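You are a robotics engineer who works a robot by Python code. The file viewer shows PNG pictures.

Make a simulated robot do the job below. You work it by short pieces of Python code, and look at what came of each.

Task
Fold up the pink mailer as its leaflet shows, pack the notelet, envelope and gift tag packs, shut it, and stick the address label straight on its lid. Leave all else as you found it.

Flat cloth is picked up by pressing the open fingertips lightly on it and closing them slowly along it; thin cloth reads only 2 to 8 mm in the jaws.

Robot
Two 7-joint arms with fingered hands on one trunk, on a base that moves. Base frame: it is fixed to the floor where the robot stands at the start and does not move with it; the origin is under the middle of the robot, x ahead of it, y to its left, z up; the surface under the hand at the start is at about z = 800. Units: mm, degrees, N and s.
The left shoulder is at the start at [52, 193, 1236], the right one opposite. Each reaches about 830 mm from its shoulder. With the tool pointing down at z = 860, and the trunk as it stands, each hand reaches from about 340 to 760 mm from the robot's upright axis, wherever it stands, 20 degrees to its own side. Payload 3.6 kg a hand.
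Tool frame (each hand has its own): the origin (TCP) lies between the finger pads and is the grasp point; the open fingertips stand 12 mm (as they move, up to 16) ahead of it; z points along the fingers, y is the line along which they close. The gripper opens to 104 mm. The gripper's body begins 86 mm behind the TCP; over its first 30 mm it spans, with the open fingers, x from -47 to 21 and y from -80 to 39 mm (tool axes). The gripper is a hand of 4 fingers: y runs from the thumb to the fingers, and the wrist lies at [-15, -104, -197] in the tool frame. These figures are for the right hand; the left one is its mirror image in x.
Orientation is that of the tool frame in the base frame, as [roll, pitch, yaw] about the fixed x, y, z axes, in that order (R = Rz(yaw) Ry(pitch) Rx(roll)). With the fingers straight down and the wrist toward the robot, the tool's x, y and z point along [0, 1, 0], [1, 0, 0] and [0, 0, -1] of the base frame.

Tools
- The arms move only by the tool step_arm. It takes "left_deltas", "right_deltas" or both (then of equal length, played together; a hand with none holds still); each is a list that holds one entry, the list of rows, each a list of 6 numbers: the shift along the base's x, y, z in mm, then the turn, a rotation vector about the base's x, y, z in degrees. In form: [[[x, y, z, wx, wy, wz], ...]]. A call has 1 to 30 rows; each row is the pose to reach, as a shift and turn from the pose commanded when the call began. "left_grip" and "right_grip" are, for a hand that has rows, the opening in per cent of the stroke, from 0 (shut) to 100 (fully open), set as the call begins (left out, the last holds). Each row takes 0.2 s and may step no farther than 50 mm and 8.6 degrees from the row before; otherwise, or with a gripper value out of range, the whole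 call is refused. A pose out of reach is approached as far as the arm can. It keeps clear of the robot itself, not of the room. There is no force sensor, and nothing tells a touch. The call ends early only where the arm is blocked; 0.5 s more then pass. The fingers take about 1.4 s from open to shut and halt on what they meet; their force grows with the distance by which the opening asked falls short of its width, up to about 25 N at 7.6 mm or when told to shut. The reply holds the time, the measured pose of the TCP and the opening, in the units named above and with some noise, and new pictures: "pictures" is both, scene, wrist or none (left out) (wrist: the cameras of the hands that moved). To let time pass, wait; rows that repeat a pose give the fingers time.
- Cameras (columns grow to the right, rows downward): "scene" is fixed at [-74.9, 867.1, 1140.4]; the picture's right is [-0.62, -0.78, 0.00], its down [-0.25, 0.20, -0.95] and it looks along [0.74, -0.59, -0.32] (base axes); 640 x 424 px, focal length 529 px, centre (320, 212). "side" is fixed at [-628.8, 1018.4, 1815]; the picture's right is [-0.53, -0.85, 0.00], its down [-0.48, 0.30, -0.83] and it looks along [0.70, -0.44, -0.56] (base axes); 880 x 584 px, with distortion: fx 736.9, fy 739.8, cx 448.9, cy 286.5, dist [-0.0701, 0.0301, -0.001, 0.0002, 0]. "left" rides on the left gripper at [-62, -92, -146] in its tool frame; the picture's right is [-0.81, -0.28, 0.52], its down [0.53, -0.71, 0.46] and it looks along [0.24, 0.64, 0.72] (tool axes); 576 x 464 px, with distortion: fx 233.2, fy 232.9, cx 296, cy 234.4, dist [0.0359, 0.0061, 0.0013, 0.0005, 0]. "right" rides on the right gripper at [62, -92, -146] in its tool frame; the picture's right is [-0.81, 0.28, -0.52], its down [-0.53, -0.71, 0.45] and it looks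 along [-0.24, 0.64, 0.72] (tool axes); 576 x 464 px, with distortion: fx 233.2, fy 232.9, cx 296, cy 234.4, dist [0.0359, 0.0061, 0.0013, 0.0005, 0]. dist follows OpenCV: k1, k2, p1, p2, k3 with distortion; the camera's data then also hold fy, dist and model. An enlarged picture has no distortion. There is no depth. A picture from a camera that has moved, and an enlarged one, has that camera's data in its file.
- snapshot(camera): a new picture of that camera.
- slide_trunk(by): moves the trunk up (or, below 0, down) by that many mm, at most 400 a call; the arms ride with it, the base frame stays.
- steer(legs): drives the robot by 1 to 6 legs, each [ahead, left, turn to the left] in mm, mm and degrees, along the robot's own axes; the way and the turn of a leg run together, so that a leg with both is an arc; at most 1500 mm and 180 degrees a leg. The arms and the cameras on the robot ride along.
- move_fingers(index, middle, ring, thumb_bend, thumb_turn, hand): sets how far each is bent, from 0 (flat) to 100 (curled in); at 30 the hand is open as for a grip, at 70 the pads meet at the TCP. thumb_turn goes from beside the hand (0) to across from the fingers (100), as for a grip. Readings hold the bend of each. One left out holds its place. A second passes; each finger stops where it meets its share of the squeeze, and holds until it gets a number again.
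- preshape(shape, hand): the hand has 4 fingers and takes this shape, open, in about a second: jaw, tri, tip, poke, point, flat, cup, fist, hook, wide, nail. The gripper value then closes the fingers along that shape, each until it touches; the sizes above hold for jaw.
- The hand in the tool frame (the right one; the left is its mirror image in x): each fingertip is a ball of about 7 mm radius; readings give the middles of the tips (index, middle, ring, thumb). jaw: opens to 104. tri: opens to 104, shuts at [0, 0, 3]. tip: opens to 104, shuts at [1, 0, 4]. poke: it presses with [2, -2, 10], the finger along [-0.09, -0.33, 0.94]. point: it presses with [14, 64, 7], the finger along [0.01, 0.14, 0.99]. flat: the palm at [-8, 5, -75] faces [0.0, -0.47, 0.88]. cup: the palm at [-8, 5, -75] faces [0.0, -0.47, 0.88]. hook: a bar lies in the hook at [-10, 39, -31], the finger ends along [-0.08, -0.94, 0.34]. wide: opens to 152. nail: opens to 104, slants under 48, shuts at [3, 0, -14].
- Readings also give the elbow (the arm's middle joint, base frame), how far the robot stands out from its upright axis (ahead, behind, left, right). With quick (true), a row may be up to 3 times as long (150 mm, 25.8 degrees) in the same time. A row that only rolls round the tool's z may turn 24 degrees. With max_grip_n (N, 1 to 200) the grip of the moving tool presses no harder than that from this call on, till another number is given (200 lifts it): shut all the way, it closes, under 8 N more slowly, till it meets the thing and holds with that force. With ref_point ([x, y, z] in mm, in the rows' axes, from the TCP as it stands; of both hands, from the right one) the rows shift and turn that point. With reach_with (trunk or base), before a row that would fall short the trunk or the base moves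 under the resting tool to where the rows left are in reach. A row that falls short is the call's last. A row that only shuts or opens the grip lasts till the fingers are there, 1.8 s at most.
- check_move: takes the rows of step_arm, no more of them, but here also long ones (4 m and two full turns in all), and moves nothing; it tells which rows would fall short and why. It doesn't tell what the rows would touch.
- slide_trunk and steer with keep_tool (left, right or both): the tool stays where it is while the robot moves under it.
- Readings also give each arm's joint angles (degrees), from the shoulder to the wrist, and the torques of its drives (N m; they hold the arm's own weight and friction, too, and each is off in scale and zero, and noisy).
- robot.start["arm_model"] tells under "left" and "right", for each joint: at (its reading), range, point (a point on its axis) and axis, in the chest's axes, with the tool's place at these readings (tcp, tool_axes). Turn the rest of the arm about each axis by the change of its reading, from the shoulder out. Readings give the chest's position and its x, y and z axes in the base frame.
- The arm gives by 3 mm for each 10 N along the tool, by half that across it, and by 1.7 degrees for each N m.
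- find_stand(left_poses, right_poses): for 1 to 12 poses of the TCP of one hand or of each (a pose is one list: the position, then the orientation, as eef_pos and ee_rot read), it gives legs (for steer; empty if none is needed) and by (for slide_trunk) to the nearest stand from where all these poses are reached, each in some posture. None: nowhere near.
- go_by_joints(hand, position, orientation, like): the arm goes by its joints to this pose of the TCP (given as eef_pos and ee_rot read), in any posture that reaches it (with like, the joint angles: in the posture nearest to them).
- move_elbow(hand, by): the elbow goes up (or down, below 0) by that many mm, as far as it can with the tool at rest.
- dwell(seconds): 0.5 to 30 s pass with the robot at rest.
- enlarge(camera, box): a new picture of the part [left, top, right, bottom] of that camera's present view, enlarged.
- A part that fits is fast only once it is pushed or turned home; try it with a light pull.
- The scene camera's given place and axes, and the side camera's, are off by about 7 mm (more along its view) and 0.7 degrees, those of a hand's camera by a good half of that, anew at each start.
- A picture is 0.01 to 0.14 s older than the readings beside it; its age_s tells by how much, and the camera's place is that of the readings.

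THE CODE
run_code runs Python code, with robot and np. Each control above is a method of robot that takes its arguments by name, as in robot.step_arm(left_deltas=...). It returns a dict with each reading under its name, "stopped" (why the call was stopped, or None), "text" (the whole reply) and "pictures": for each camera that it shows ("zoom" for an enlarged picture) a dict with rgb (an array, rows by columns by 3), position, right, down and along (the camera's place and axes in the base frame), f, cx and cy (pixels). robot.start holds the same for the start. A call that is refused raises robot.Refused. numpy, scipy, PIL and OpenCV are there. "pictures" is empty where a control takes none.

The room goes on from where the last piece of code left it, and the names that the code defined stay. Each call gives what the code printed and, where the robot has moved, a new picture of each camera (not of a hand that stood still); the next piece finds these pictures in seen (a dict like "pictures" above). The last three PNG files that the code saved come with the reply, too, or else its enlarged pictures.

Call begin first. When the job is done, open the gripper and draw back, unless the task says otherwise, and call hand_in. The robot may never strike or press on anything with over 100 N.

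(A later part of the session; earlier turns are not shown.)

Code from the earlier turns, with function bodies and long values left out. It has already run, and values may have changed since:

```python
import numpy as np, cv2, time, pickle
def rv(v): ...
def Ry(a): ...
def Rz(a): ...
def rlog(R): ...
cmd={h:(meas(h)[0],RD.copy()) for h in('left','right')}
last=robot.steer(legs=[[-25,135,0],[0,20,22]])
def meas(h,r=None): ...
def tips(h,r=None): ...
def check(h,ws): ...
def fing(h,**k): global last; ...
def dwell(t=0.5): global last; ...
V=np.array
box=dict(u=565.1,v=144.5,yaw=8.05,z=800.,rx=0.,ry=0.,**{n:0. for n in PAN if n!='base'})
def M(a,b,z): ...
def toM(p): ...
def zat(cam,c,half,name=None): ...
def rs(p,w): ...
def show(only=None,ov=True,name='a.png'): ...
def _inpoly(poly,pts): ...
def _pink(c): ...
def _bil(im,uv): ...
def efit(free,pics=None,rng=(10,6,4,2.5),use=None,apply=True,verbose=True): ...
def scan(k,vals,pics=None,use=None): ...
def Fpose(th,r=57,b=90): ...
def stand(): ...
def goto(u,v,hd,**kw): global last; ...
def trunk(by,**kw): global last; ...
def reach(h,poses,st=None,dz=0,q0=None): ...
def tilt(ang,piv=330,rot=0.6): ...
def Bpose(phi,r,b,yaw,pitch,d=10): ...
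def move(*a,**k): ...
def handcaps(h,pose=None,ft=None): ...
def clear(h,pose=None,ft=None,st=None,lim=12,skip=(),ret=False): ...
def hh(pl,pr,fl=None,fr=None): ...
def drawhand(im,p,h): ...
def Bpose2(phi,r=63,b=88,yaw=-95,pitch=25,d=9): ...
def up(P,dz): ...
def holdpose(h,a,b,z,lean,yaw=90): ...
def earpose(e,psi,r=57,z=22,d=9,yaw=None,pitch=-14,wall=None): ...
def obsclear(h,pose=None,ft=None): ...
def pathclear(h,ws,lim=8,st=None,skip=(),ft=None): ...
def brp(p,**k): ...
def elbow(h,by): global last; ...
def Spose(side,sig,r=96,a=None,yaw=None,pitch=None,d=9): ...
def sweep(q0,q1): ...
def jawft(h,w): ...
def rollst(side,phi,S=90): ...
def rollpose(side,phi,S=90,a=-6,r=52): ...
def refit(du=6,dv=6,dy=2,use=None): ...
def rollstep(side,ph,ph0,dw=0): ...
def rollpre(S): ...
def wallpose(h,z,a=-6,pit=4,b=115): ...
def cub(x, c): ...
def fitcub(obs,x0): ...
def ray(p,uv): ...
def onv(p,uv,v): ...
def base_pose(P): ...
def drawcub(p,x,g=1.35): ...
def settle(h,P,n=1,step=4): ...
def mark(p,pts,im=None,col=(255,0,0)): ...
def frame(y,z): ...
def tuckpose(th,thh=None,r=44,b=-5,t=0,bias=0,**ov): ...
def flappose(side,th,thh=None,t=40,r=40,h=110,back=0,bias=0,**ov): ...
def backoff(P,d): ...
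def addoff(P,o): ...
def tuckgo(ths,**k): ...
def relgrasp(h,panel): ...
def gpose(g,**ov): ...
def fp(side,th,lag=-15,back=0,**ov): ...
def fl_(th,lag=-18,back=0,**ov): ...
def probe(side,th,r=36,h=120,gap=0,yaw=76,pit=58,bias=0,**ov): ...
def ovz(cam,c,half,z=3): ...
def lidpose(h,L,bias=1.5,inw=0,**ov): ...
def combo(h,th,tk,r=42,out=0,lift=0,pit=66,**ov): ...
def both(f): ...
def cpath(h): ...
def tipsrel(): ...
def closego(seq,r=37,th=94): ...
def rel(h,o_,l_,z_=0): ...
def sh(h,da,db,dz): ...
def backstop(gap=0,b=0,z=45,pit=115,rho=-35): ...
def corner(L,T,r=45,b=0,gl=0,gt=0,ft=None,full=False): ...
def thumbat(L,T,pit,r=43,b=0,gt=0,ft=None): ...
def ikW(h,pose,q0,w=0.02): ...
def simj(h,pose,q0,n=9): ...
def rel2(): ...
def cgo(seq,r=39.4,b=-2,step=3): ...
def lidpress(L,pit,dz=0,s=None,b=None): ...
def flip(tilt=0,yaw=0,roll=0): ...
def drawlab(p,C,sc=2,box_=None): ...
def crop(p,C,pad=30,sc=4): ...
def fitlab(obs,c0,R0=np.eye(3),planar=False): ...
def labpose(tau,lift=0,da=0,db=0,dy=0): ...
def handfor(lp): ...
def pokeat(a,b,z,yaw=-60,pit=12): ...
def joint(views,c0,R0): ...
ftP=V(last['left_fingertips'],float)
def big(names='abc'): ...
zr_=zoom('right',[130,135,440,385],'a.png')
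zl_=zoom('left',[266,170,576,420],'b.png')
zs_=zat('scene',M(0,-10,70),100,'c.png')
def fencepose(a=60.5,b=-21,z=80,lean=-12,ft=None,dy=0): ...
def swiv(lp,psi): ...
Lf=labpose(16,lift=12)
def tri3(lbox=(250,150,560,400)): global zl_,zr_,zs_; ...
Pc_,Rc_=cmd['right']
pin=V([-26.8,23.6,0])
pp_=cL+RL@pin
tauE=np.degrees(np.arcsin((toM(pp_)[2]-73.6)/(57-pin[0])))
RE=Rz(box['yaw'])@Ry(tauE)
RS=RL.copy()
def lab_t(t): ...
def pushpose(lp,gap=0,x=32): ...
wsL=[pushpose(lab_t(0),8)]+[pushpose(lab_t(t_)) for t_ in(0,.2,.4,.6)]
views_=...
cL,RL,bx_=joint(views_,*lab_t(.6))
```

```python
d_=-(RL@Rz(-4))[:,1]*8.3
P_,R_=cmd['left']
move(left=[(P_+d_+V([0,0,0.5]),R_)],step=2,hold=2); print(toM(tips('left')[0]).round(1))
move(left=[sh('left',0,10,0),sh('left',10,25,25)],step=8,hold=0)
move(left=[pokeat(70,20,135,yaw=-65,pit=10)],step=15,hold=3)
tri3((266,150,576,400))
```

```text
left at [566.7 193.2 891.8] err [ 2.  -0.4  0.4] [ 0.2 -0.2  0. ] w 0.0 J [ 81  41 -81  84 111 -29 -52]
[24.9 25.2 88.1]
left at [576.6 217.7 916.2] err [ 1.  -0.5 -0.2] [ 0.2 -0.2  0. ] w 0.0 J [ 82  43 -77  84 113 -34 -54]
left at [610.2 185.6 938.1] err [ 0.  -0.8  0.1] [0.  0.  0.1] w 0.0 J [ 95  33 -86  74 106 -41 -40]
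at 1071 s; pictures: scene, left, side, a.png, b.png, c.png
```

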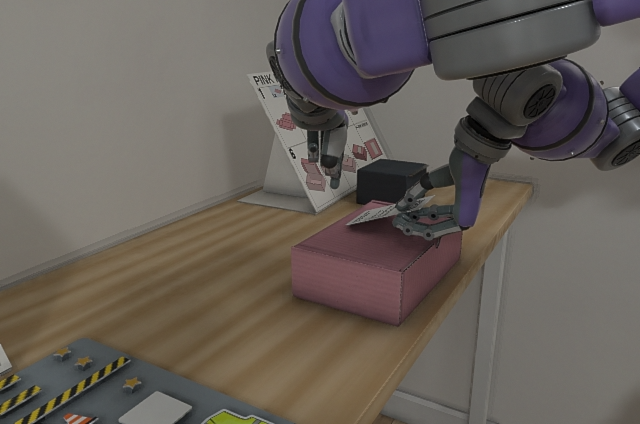

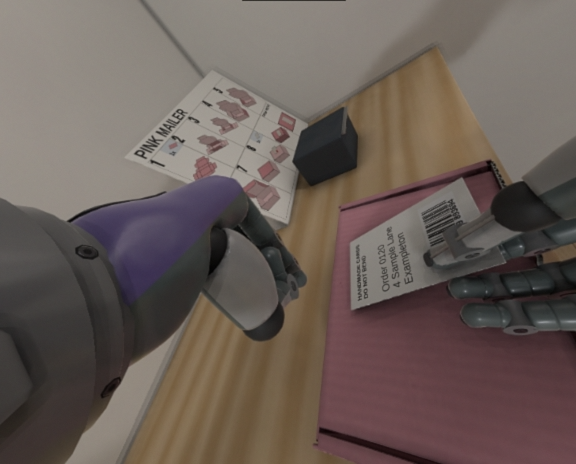

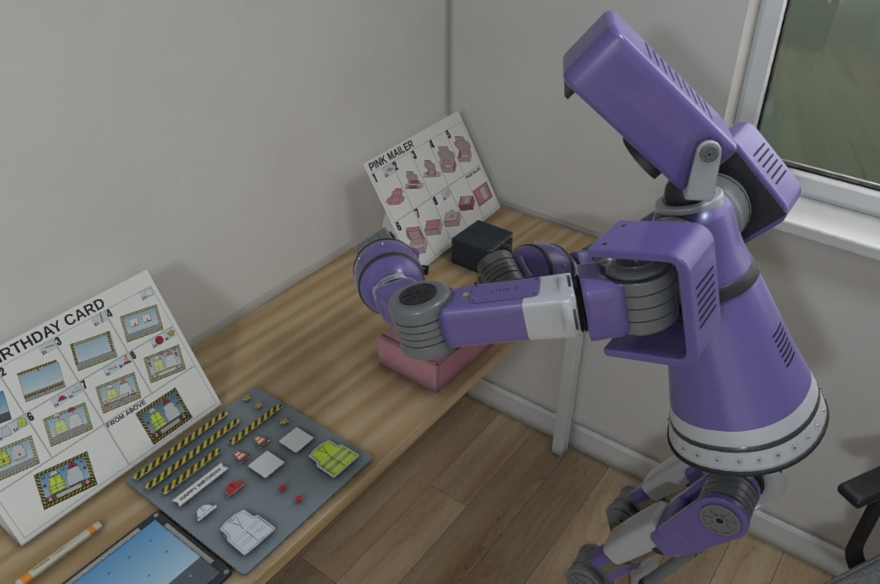

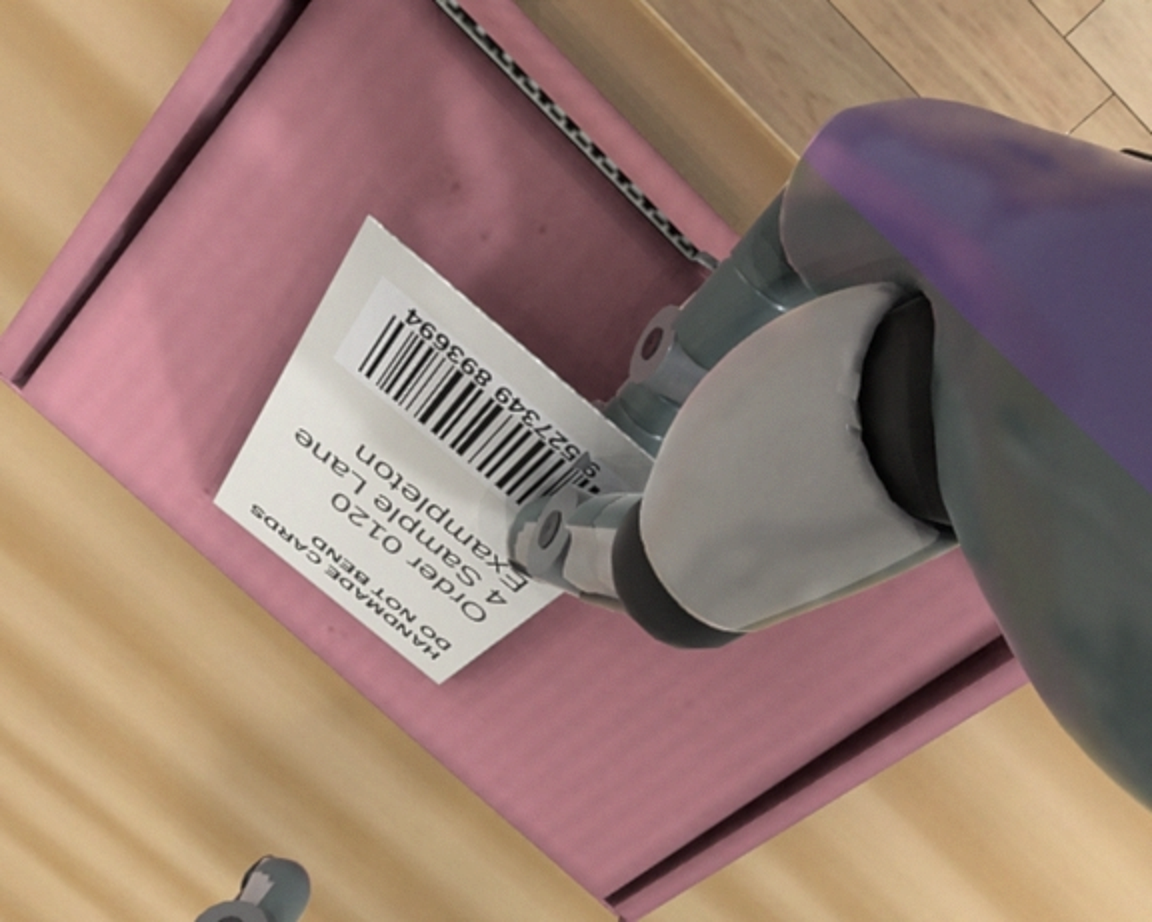

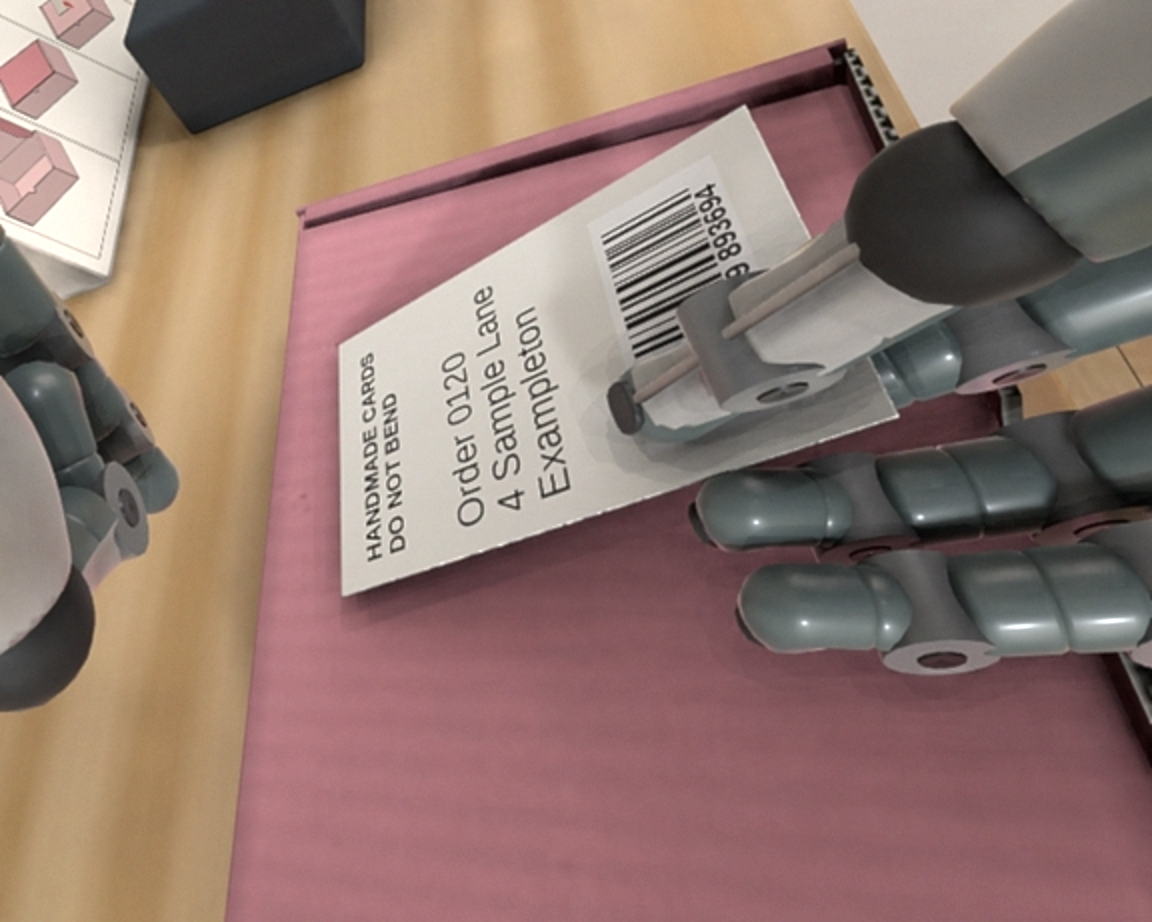

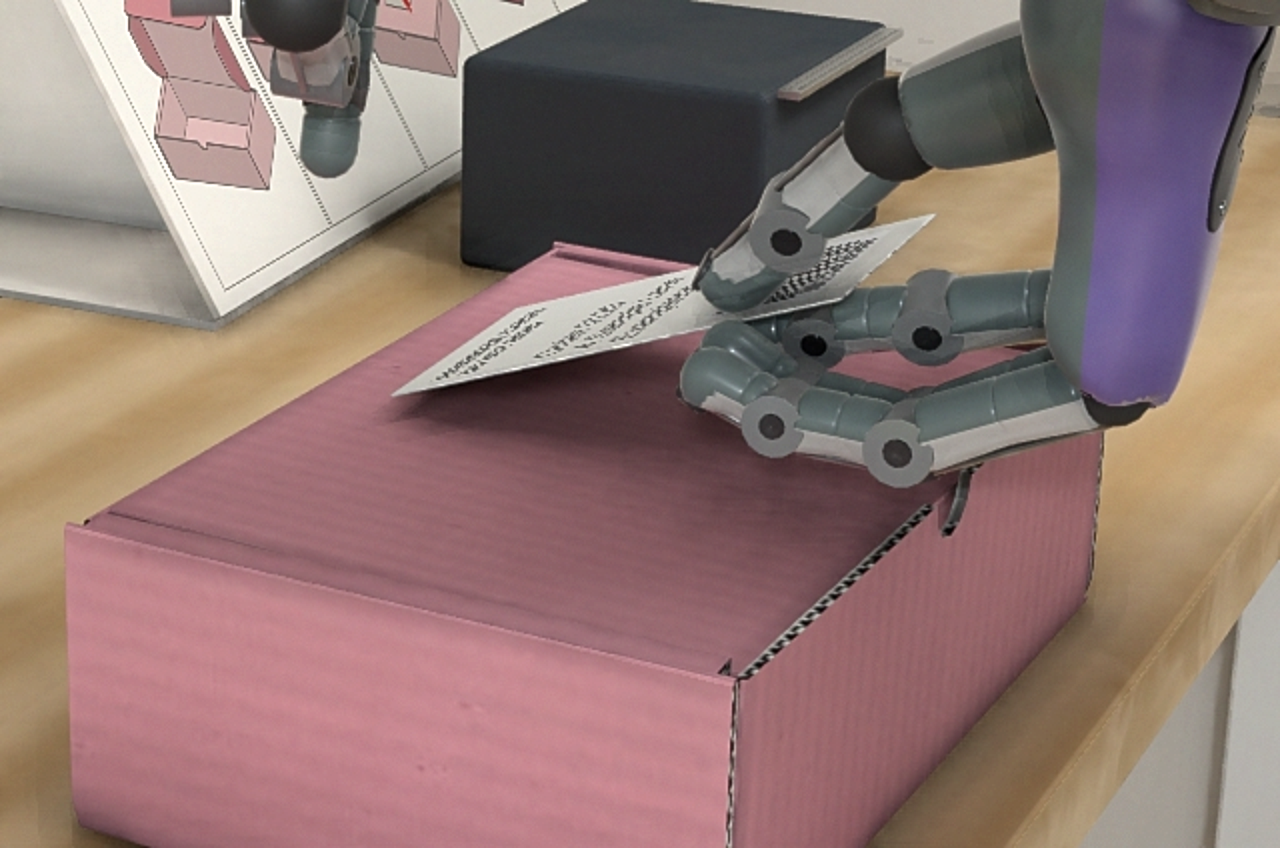

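```python
views_=[(zr_,2,dict(NR=(369,214),FR=(214,501),FL=(439,685),BL=(621,920))),
        (zl_,2,dict(BR=(297,212),FRb=(845,39),NL=(898,418),NR=(745,105),FR=(338,345),FL=(343,597))),
        (zs_,2,dict(BL=(65,525),FLb=(736,681),BR=(555,243),FL=(391,397),FR=(528,305),NR=(936,213),NL=(843,298)))]
cL,RL,bx_=joint(views_,cL,RL); print(bx_)
print('tips in label frame',((tips('right')-cL)@RL).round(1))
move(left=[pokeat(90,20,165,yaw=-75,pit=5)],step=15)
fing('left',index=52,thumb_bend=50,thumb_turn=100); dwell(1.5); print(last['left_fingertips'])
```

```text
res mm [ 0.   0.  -0.1  0.1  0.3 -0.8 -0.1  0.3 -0.2 -0.2 -0.   0.1  0.  -0.1  0.   0.1  0.3  0.2 -0.1 -0.1  0.3 -0.   0.   0.3  0.1  0.2 -0.  -1.  -3.
  0.1  0.6 -0.2 -0.3  0.1]
box d [ 1.   0.   0.1  0.2 -1.6  0.1] cams [-0.2  0.1  0.   0.3  0.  -0.9 -0.   0.4  0.  -0.3  0.1  0.6 -0.   0.1 -0.1 -0.  -0.1  0.2]
{'FL': [50.2, 24.8, 79.3], 'FR': [55.7, -51.0, 78.4], 'NR': [-51.1, -59.2, 117.3], 'NL': [-56.6, 16.6, 118.2]} rpy [ 0.7 20.   4.4]
{'u': 539.019830521258, 'v': 168.0471261792409, 'yaw': -2.088753648498674}
tips in label frame [[-28.5  24.   -6.2]
 [-30.3  42.4  -5.6]
 [-31.2  60.3  -8. ]
 [-29.   23.4   6.5]]
left at [632.3 185.8 966.3] err [ 1.9  0.6 -1.7] [0.4 0.1 0.1] w 0.0 J [ 99  24 -82  57 112 -58 -54]
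left [71.0, 93.0, 95.0, 100.0, 100.0] [[-3.5, 2.6, 3.3], [8.6, -3.8, -46.4], [24.5, -6.7, -55.0], [-6.1, -2.6, -35.1]]
[[-2.4, 4.9, 2.9], [8.6, -3.8, -46.4], [24.5, -6.7, -55.0], [-5.5, -8.2, -22.5]]
at 1075 s; pictures: scene, left, side
```

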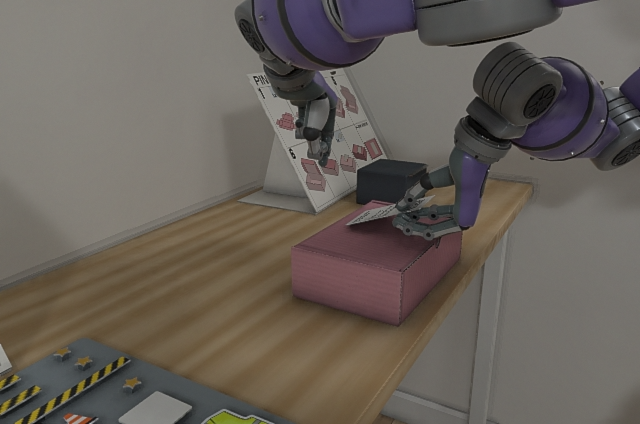

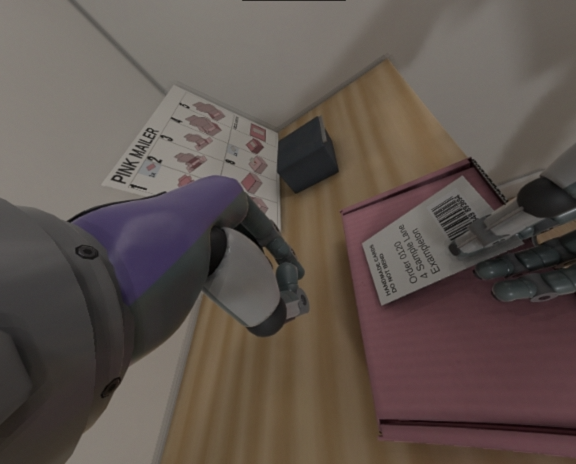

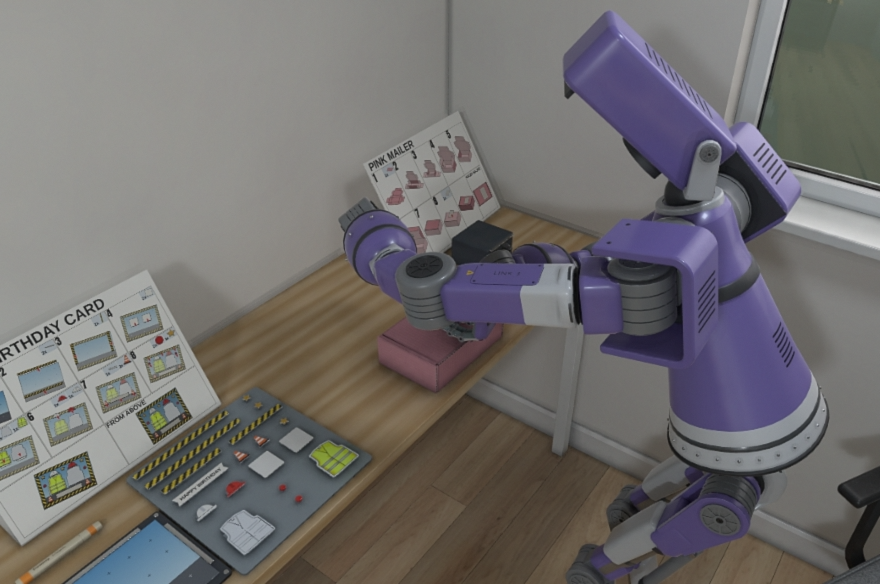

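```python
move(left=[cmd['left']],max_grip_n=25)
fing('left',index=52,thumb_bend=50,thumb_turn=100); dwell(1.5); print(last['left_fingertips'],last['right_fingertips'])
```

```text
left at [632.3 185.8 966.4] err [ 1.9  0.6 -1.6] [ 0.3 -0.   0.2] w 27.7 J [ 99  24 -82  58 112 -58 -54]
left [52.0, 93.0, 95.0, 52.0, 100.0] [[-6.1, 31.3, 3.6], [8.6, -3.8, -46.4], [24.5, -6.7, -55.0], [0.0, -33.8, 3.7]]
[[-6.1, 31.3, 3.6], [8.6, -3.8, -46.4], [24.5, -6.7, -55.0], [0.0, -33.8, 3.7]] [[7.0, 5.8, 5.2], [-10.9, 1.7, 2.8], [-28.9, 0.6, 1.6], [10.1, -6.4, 3.3]]
at 1078 s; pictures: scene, left, side
```

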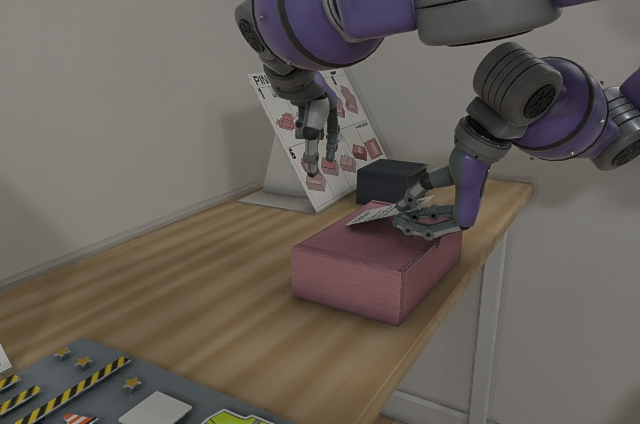

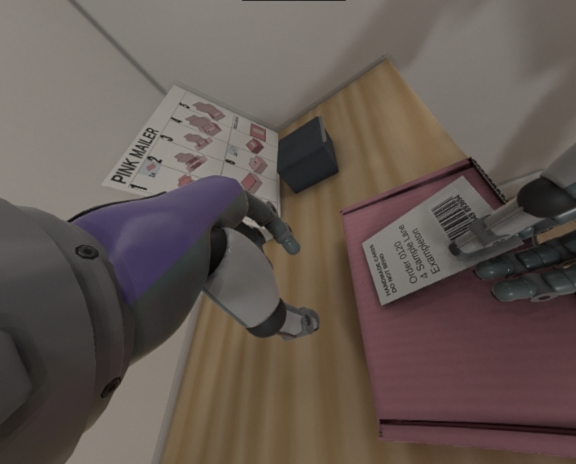

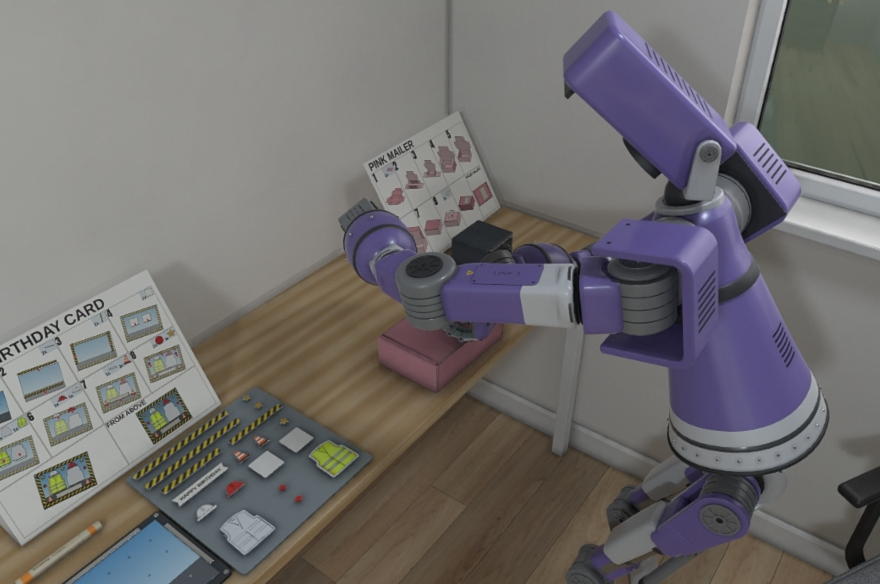

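```python
fing('left',index=54,thumb_bend=53); dwell(0.6)
ftF=np.mean([V(last['left_fingertips'],float)],0); print(ftF)
Pc_,Rc_=cmd['right']; labT=(Rc_.T@(cL-Pc_),Rc_.T@RL)
box.update(u=538.7,v=167.7,yaw=-2.08)
H1=handfor(labpose(20,lift=3,da=-4)); print(clear('right',handfor(labpose(20)),lim=14), hh(fencepose(),H1,fl=ftF), check('right',[H1,(H1[0]+V([-50,0,0]),H1[1])]))
move(right=[H1],step=3,ast=1.5,hold=2)
print(check('left',[fencepose(68,z=120),fencepose(60.5,z=80)]))
move(left=[fencepose(70,z=120),fencepose(63,z=95),fencepose(60.5,z=86)],step=10,hold=3)
print(toM(tips('left'))[[0,3]].round(1))
tri3((230,150,560,416))
```

```text
left [54.0, 93.0, 95.0, 53.0, 100.0] [[-6.4, 27.6, 4.3], [8.6, -3.8, -46.4], [24.5, -6.7, -55.0], [-0.4, -29.7, 2.8]]
[[ -6.4  27.6   4.3]
 [  8.6  -3.8 -46.4]
 [ 24.5  -6.7 -55. ]
 [ -0.4 -29.7   2.8]]
 ('cam', 'flange', 39) every row is in reach
right fingertips at the last pose, as now bent (base frame): [[360.0, 333.0, 899.0], [352.0, 349.0, 901.0], [345.0, 365.0, 900.0], [364.0, 335.0, 912.0]]
right at [506.9 179.1 906.1] err [-0.5 -0.2  0.6] [-0.3  0.2 -0. ] w 0.3 J [  61    3  -65   98    9 -109 -121]
every row is in reach
left fingertips at the last pose, as now bent (base frame): [[510.0, 334.0, 879.0], [499.0, 367.0, 931.0], [510.0, 376.0, 942.0], [490.0, 389.0, 879.0]]
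left at [601.1 144.8 888.5] err [ 0.1  1.  -1.7] [0.3 0.  0.3] w 43.3 J [ 92  24 -88  69 100 -43 -56]
[[ 60.7 -48.8  84.1]
 [ 60.4   8.8  84.5]]
at 1084 s; pictures: scene, right, left, side, a.png, b.png, c.png
```

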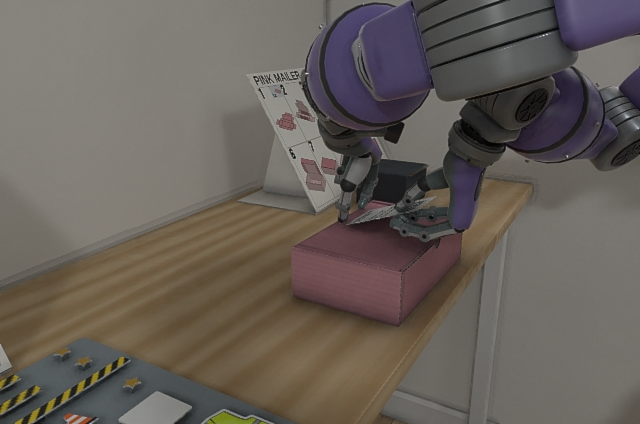

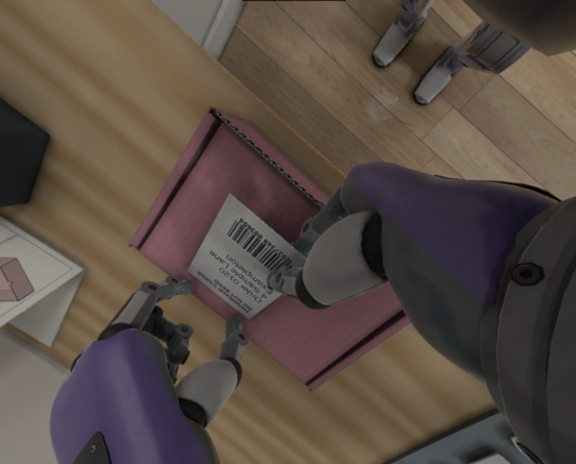

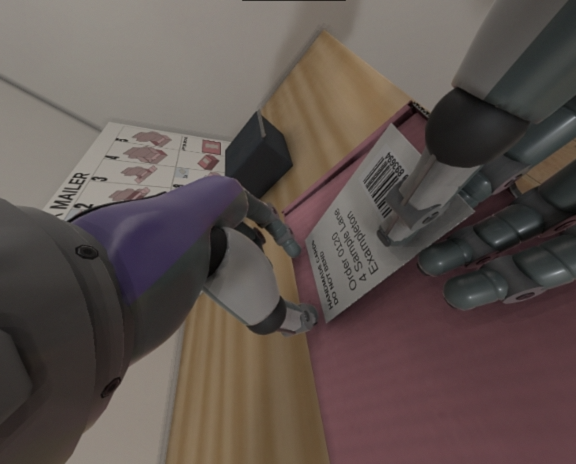

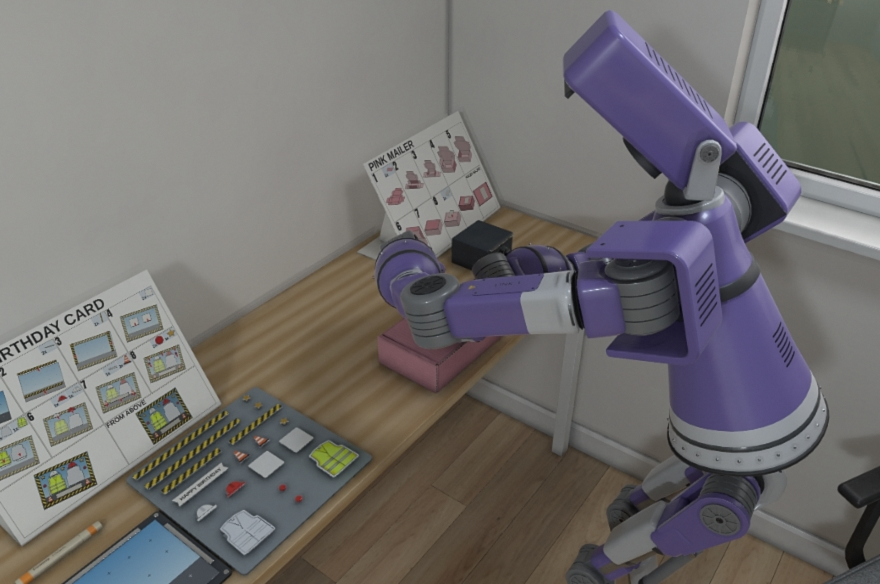

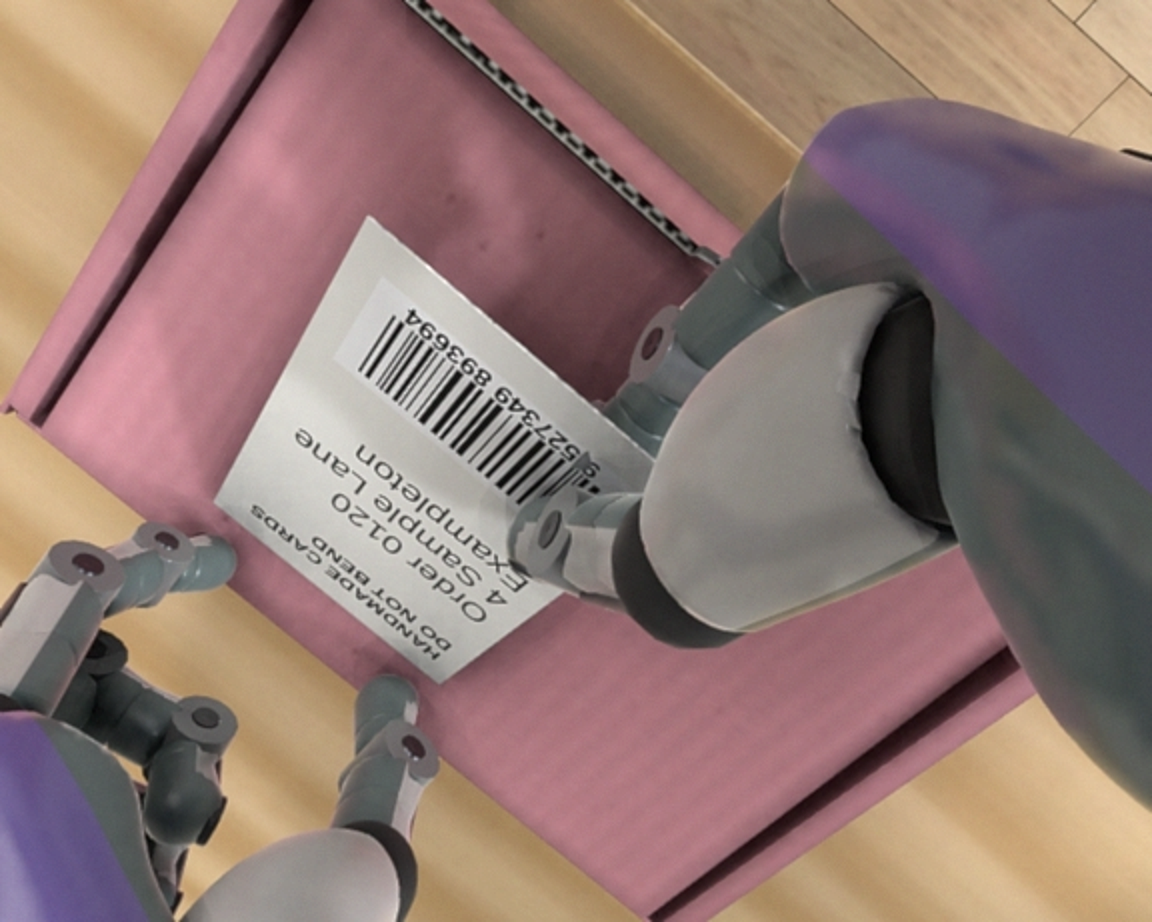

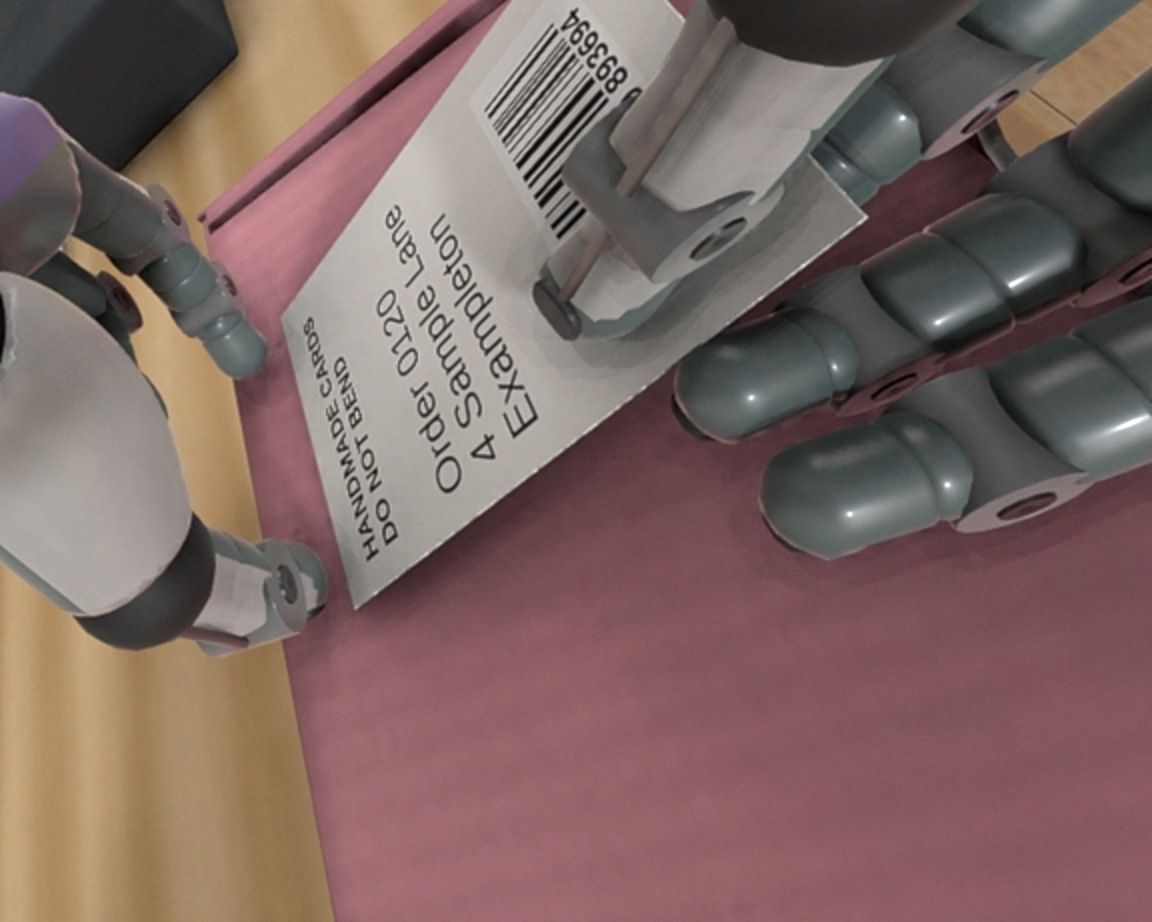

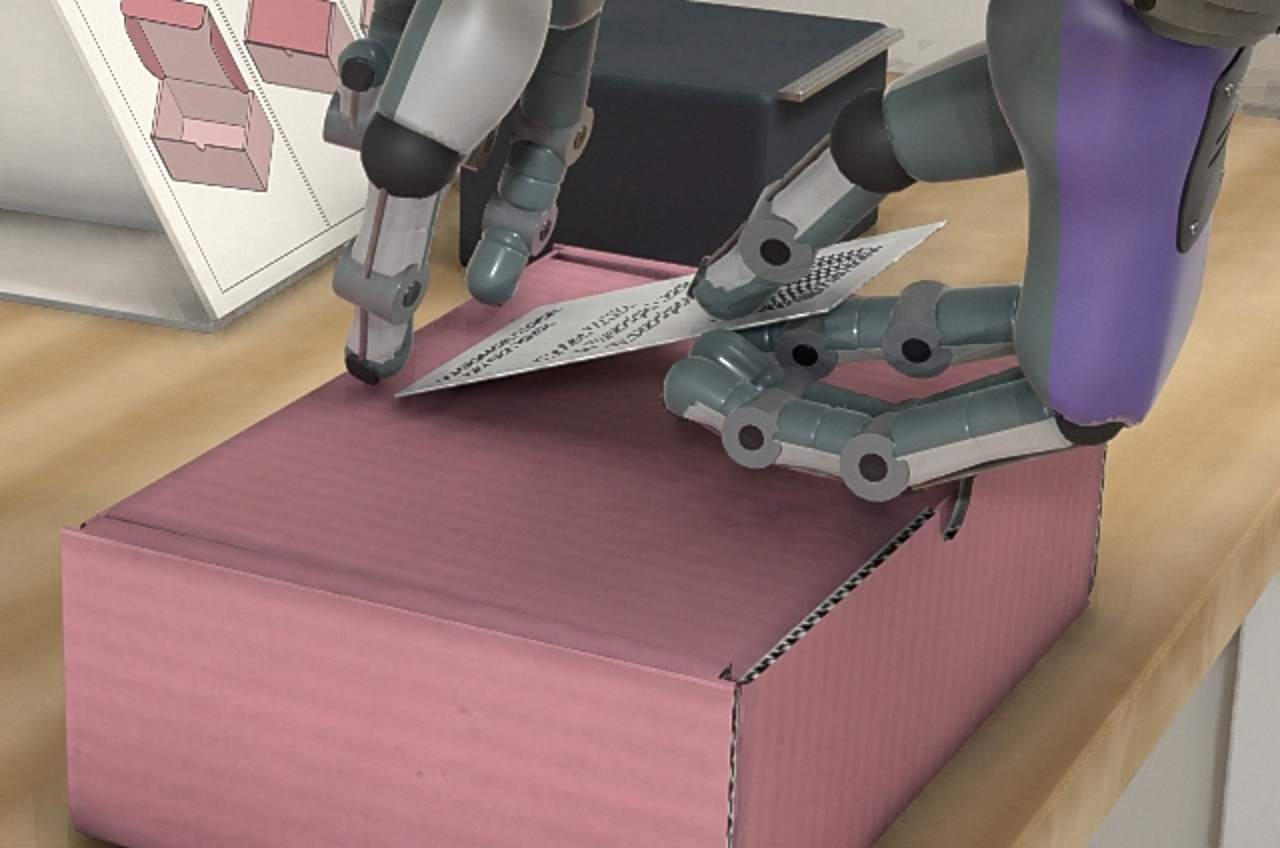

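```python
views_=[(zr_,2,dict(NR=(369,215),FR=(214,501),FL=(439,685),BR=(1,412))),
        (zl_,2,dict(BR=(198,217),NL=(867,217),FR=(282,316),FL=(355,610))),
        (zs_,2,dict(BL=(61,529),FLb=(736,686),BR=(556,244),FL=(393,397),NR=(948,220),NL=(829,310)))]
cL,RL,bx_=joint(views_,*labpose(20,lift=3,da=-4)); print(bx_)
print('tips in label frame',((tips('right')-cL)@RL).round(1))
tq0=V(last['left_joint torques'],float)
for z_ in (83,81.5,80.3):
    move(left=[fencepose(59.7,z=z_)],step=2,hold=2,quiet=True); print(z_,toM(tips('left'))[[0,3]].round(1).tolist(),(V(last['left_joint torques'])-tq0).round(1))
```

```text
res mm [-0.  -0.  -0.1  0.2  0.1 -0.1  0.1 -0.  -0.2 -0.1  0.1  0.1 -0.   0.4  0.1 -0.3  0.1 -0.  -0.   0.2 -0.1 -0.   0.2 -0.1  0.1  0.1 -0.3 -0.2]
box d [-1.4  1.  -0.1 -0.  -1.1  0.8] cams [-0.  -0.  -0.1 -0.1 -0.1  0.1  0.2  0.1  0.   0.2  0.1  0.2 -0.1  0.1  0.  -0.1 -0.   0.3]
{'FL': [54.1, 15.4, 75.9], 'FR': [54.3, -60.6, 76.0], 'NR': [-52.5, -60.8, 115.8], 'NL': [-52.7, 15.2, 115.6]} rpy [-0.1 20.4  0.1]
{'u': 537.2727415073398, 'v': 168.72576623426403, 'yaw': -2.1701801298969716}
tips in label frame [[-28.7  23.7  -6.2]
 [-30.5  42.1  -5.6]
 [-31.4  60.   -8.1]
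 [-29.2  23.2   6.6]]
83 [[60.4, -49.0, 83.2], [60.1, 8.6, 83.6]] [-2.  -0.2 -1.7 -0.5  0.  -0.6  0. ]
81.5 [[60.1, -50.4, 84.5], [60.4, 7.1, 83.0]] [-3.8  1.1 -3.3 -1.3 -0.6 -0.4 -0. ]
80.3 [[61.0, -51.3, 84.4], [58.6, 6.2, 83.3]] [-3.7  1.4 -3.5 -2.4 -1.1 -0.3 -0.3]
at 1087 s; pictures: scene, side
```

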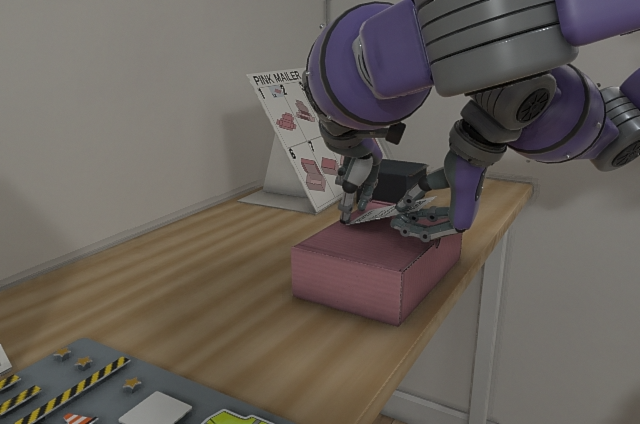

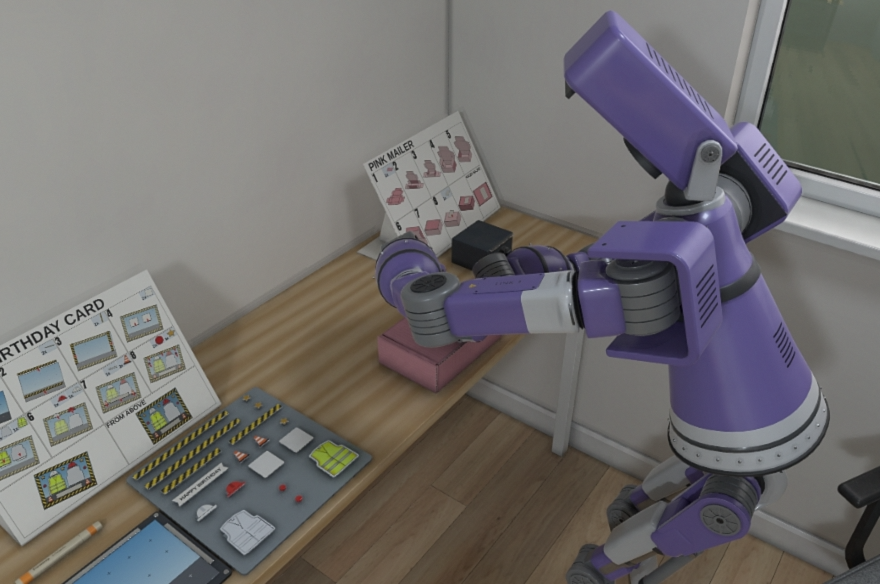

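```python
move(left=[fencepose(60,z=84.5),fencepose(60,z=83.3)],step=2,hold=2); print(toM(tips('left'))[[0,3]].round(1).tolist(),(V(last['left_joint torques'])-tq0).round(1))
move(right=[sh('right',1.0,1.2,-2.8)],step=1.5,hold=2)
tri3((230,150,560,416)); zs2=zat('scene',M(50,-15,80),42,'c.png'); big('c')
```

```text
left at [602.8 144.9 886.5] err [ 2.2  1.1 -1. ] [ 0.3 -0.2  0.1] w 40.9 J [ 93  23 -89  68 102 -42 -57]
[[63.1, -49.1, 82.4], [62.6, 7.1, 83.9]] [-1.5 -1.1 -0.3 -0.   0.2  0.   0. ]
right at [509.6 180.1 902.9] err [ 1.2 -0.3  0.2] [-0.2  0.2  0.1] w 0.3 J [  61    3  -65   98    9 -109 -121]
at 1090 s; pictures: scene, right, left, side, a.png, b.png, c.png
```

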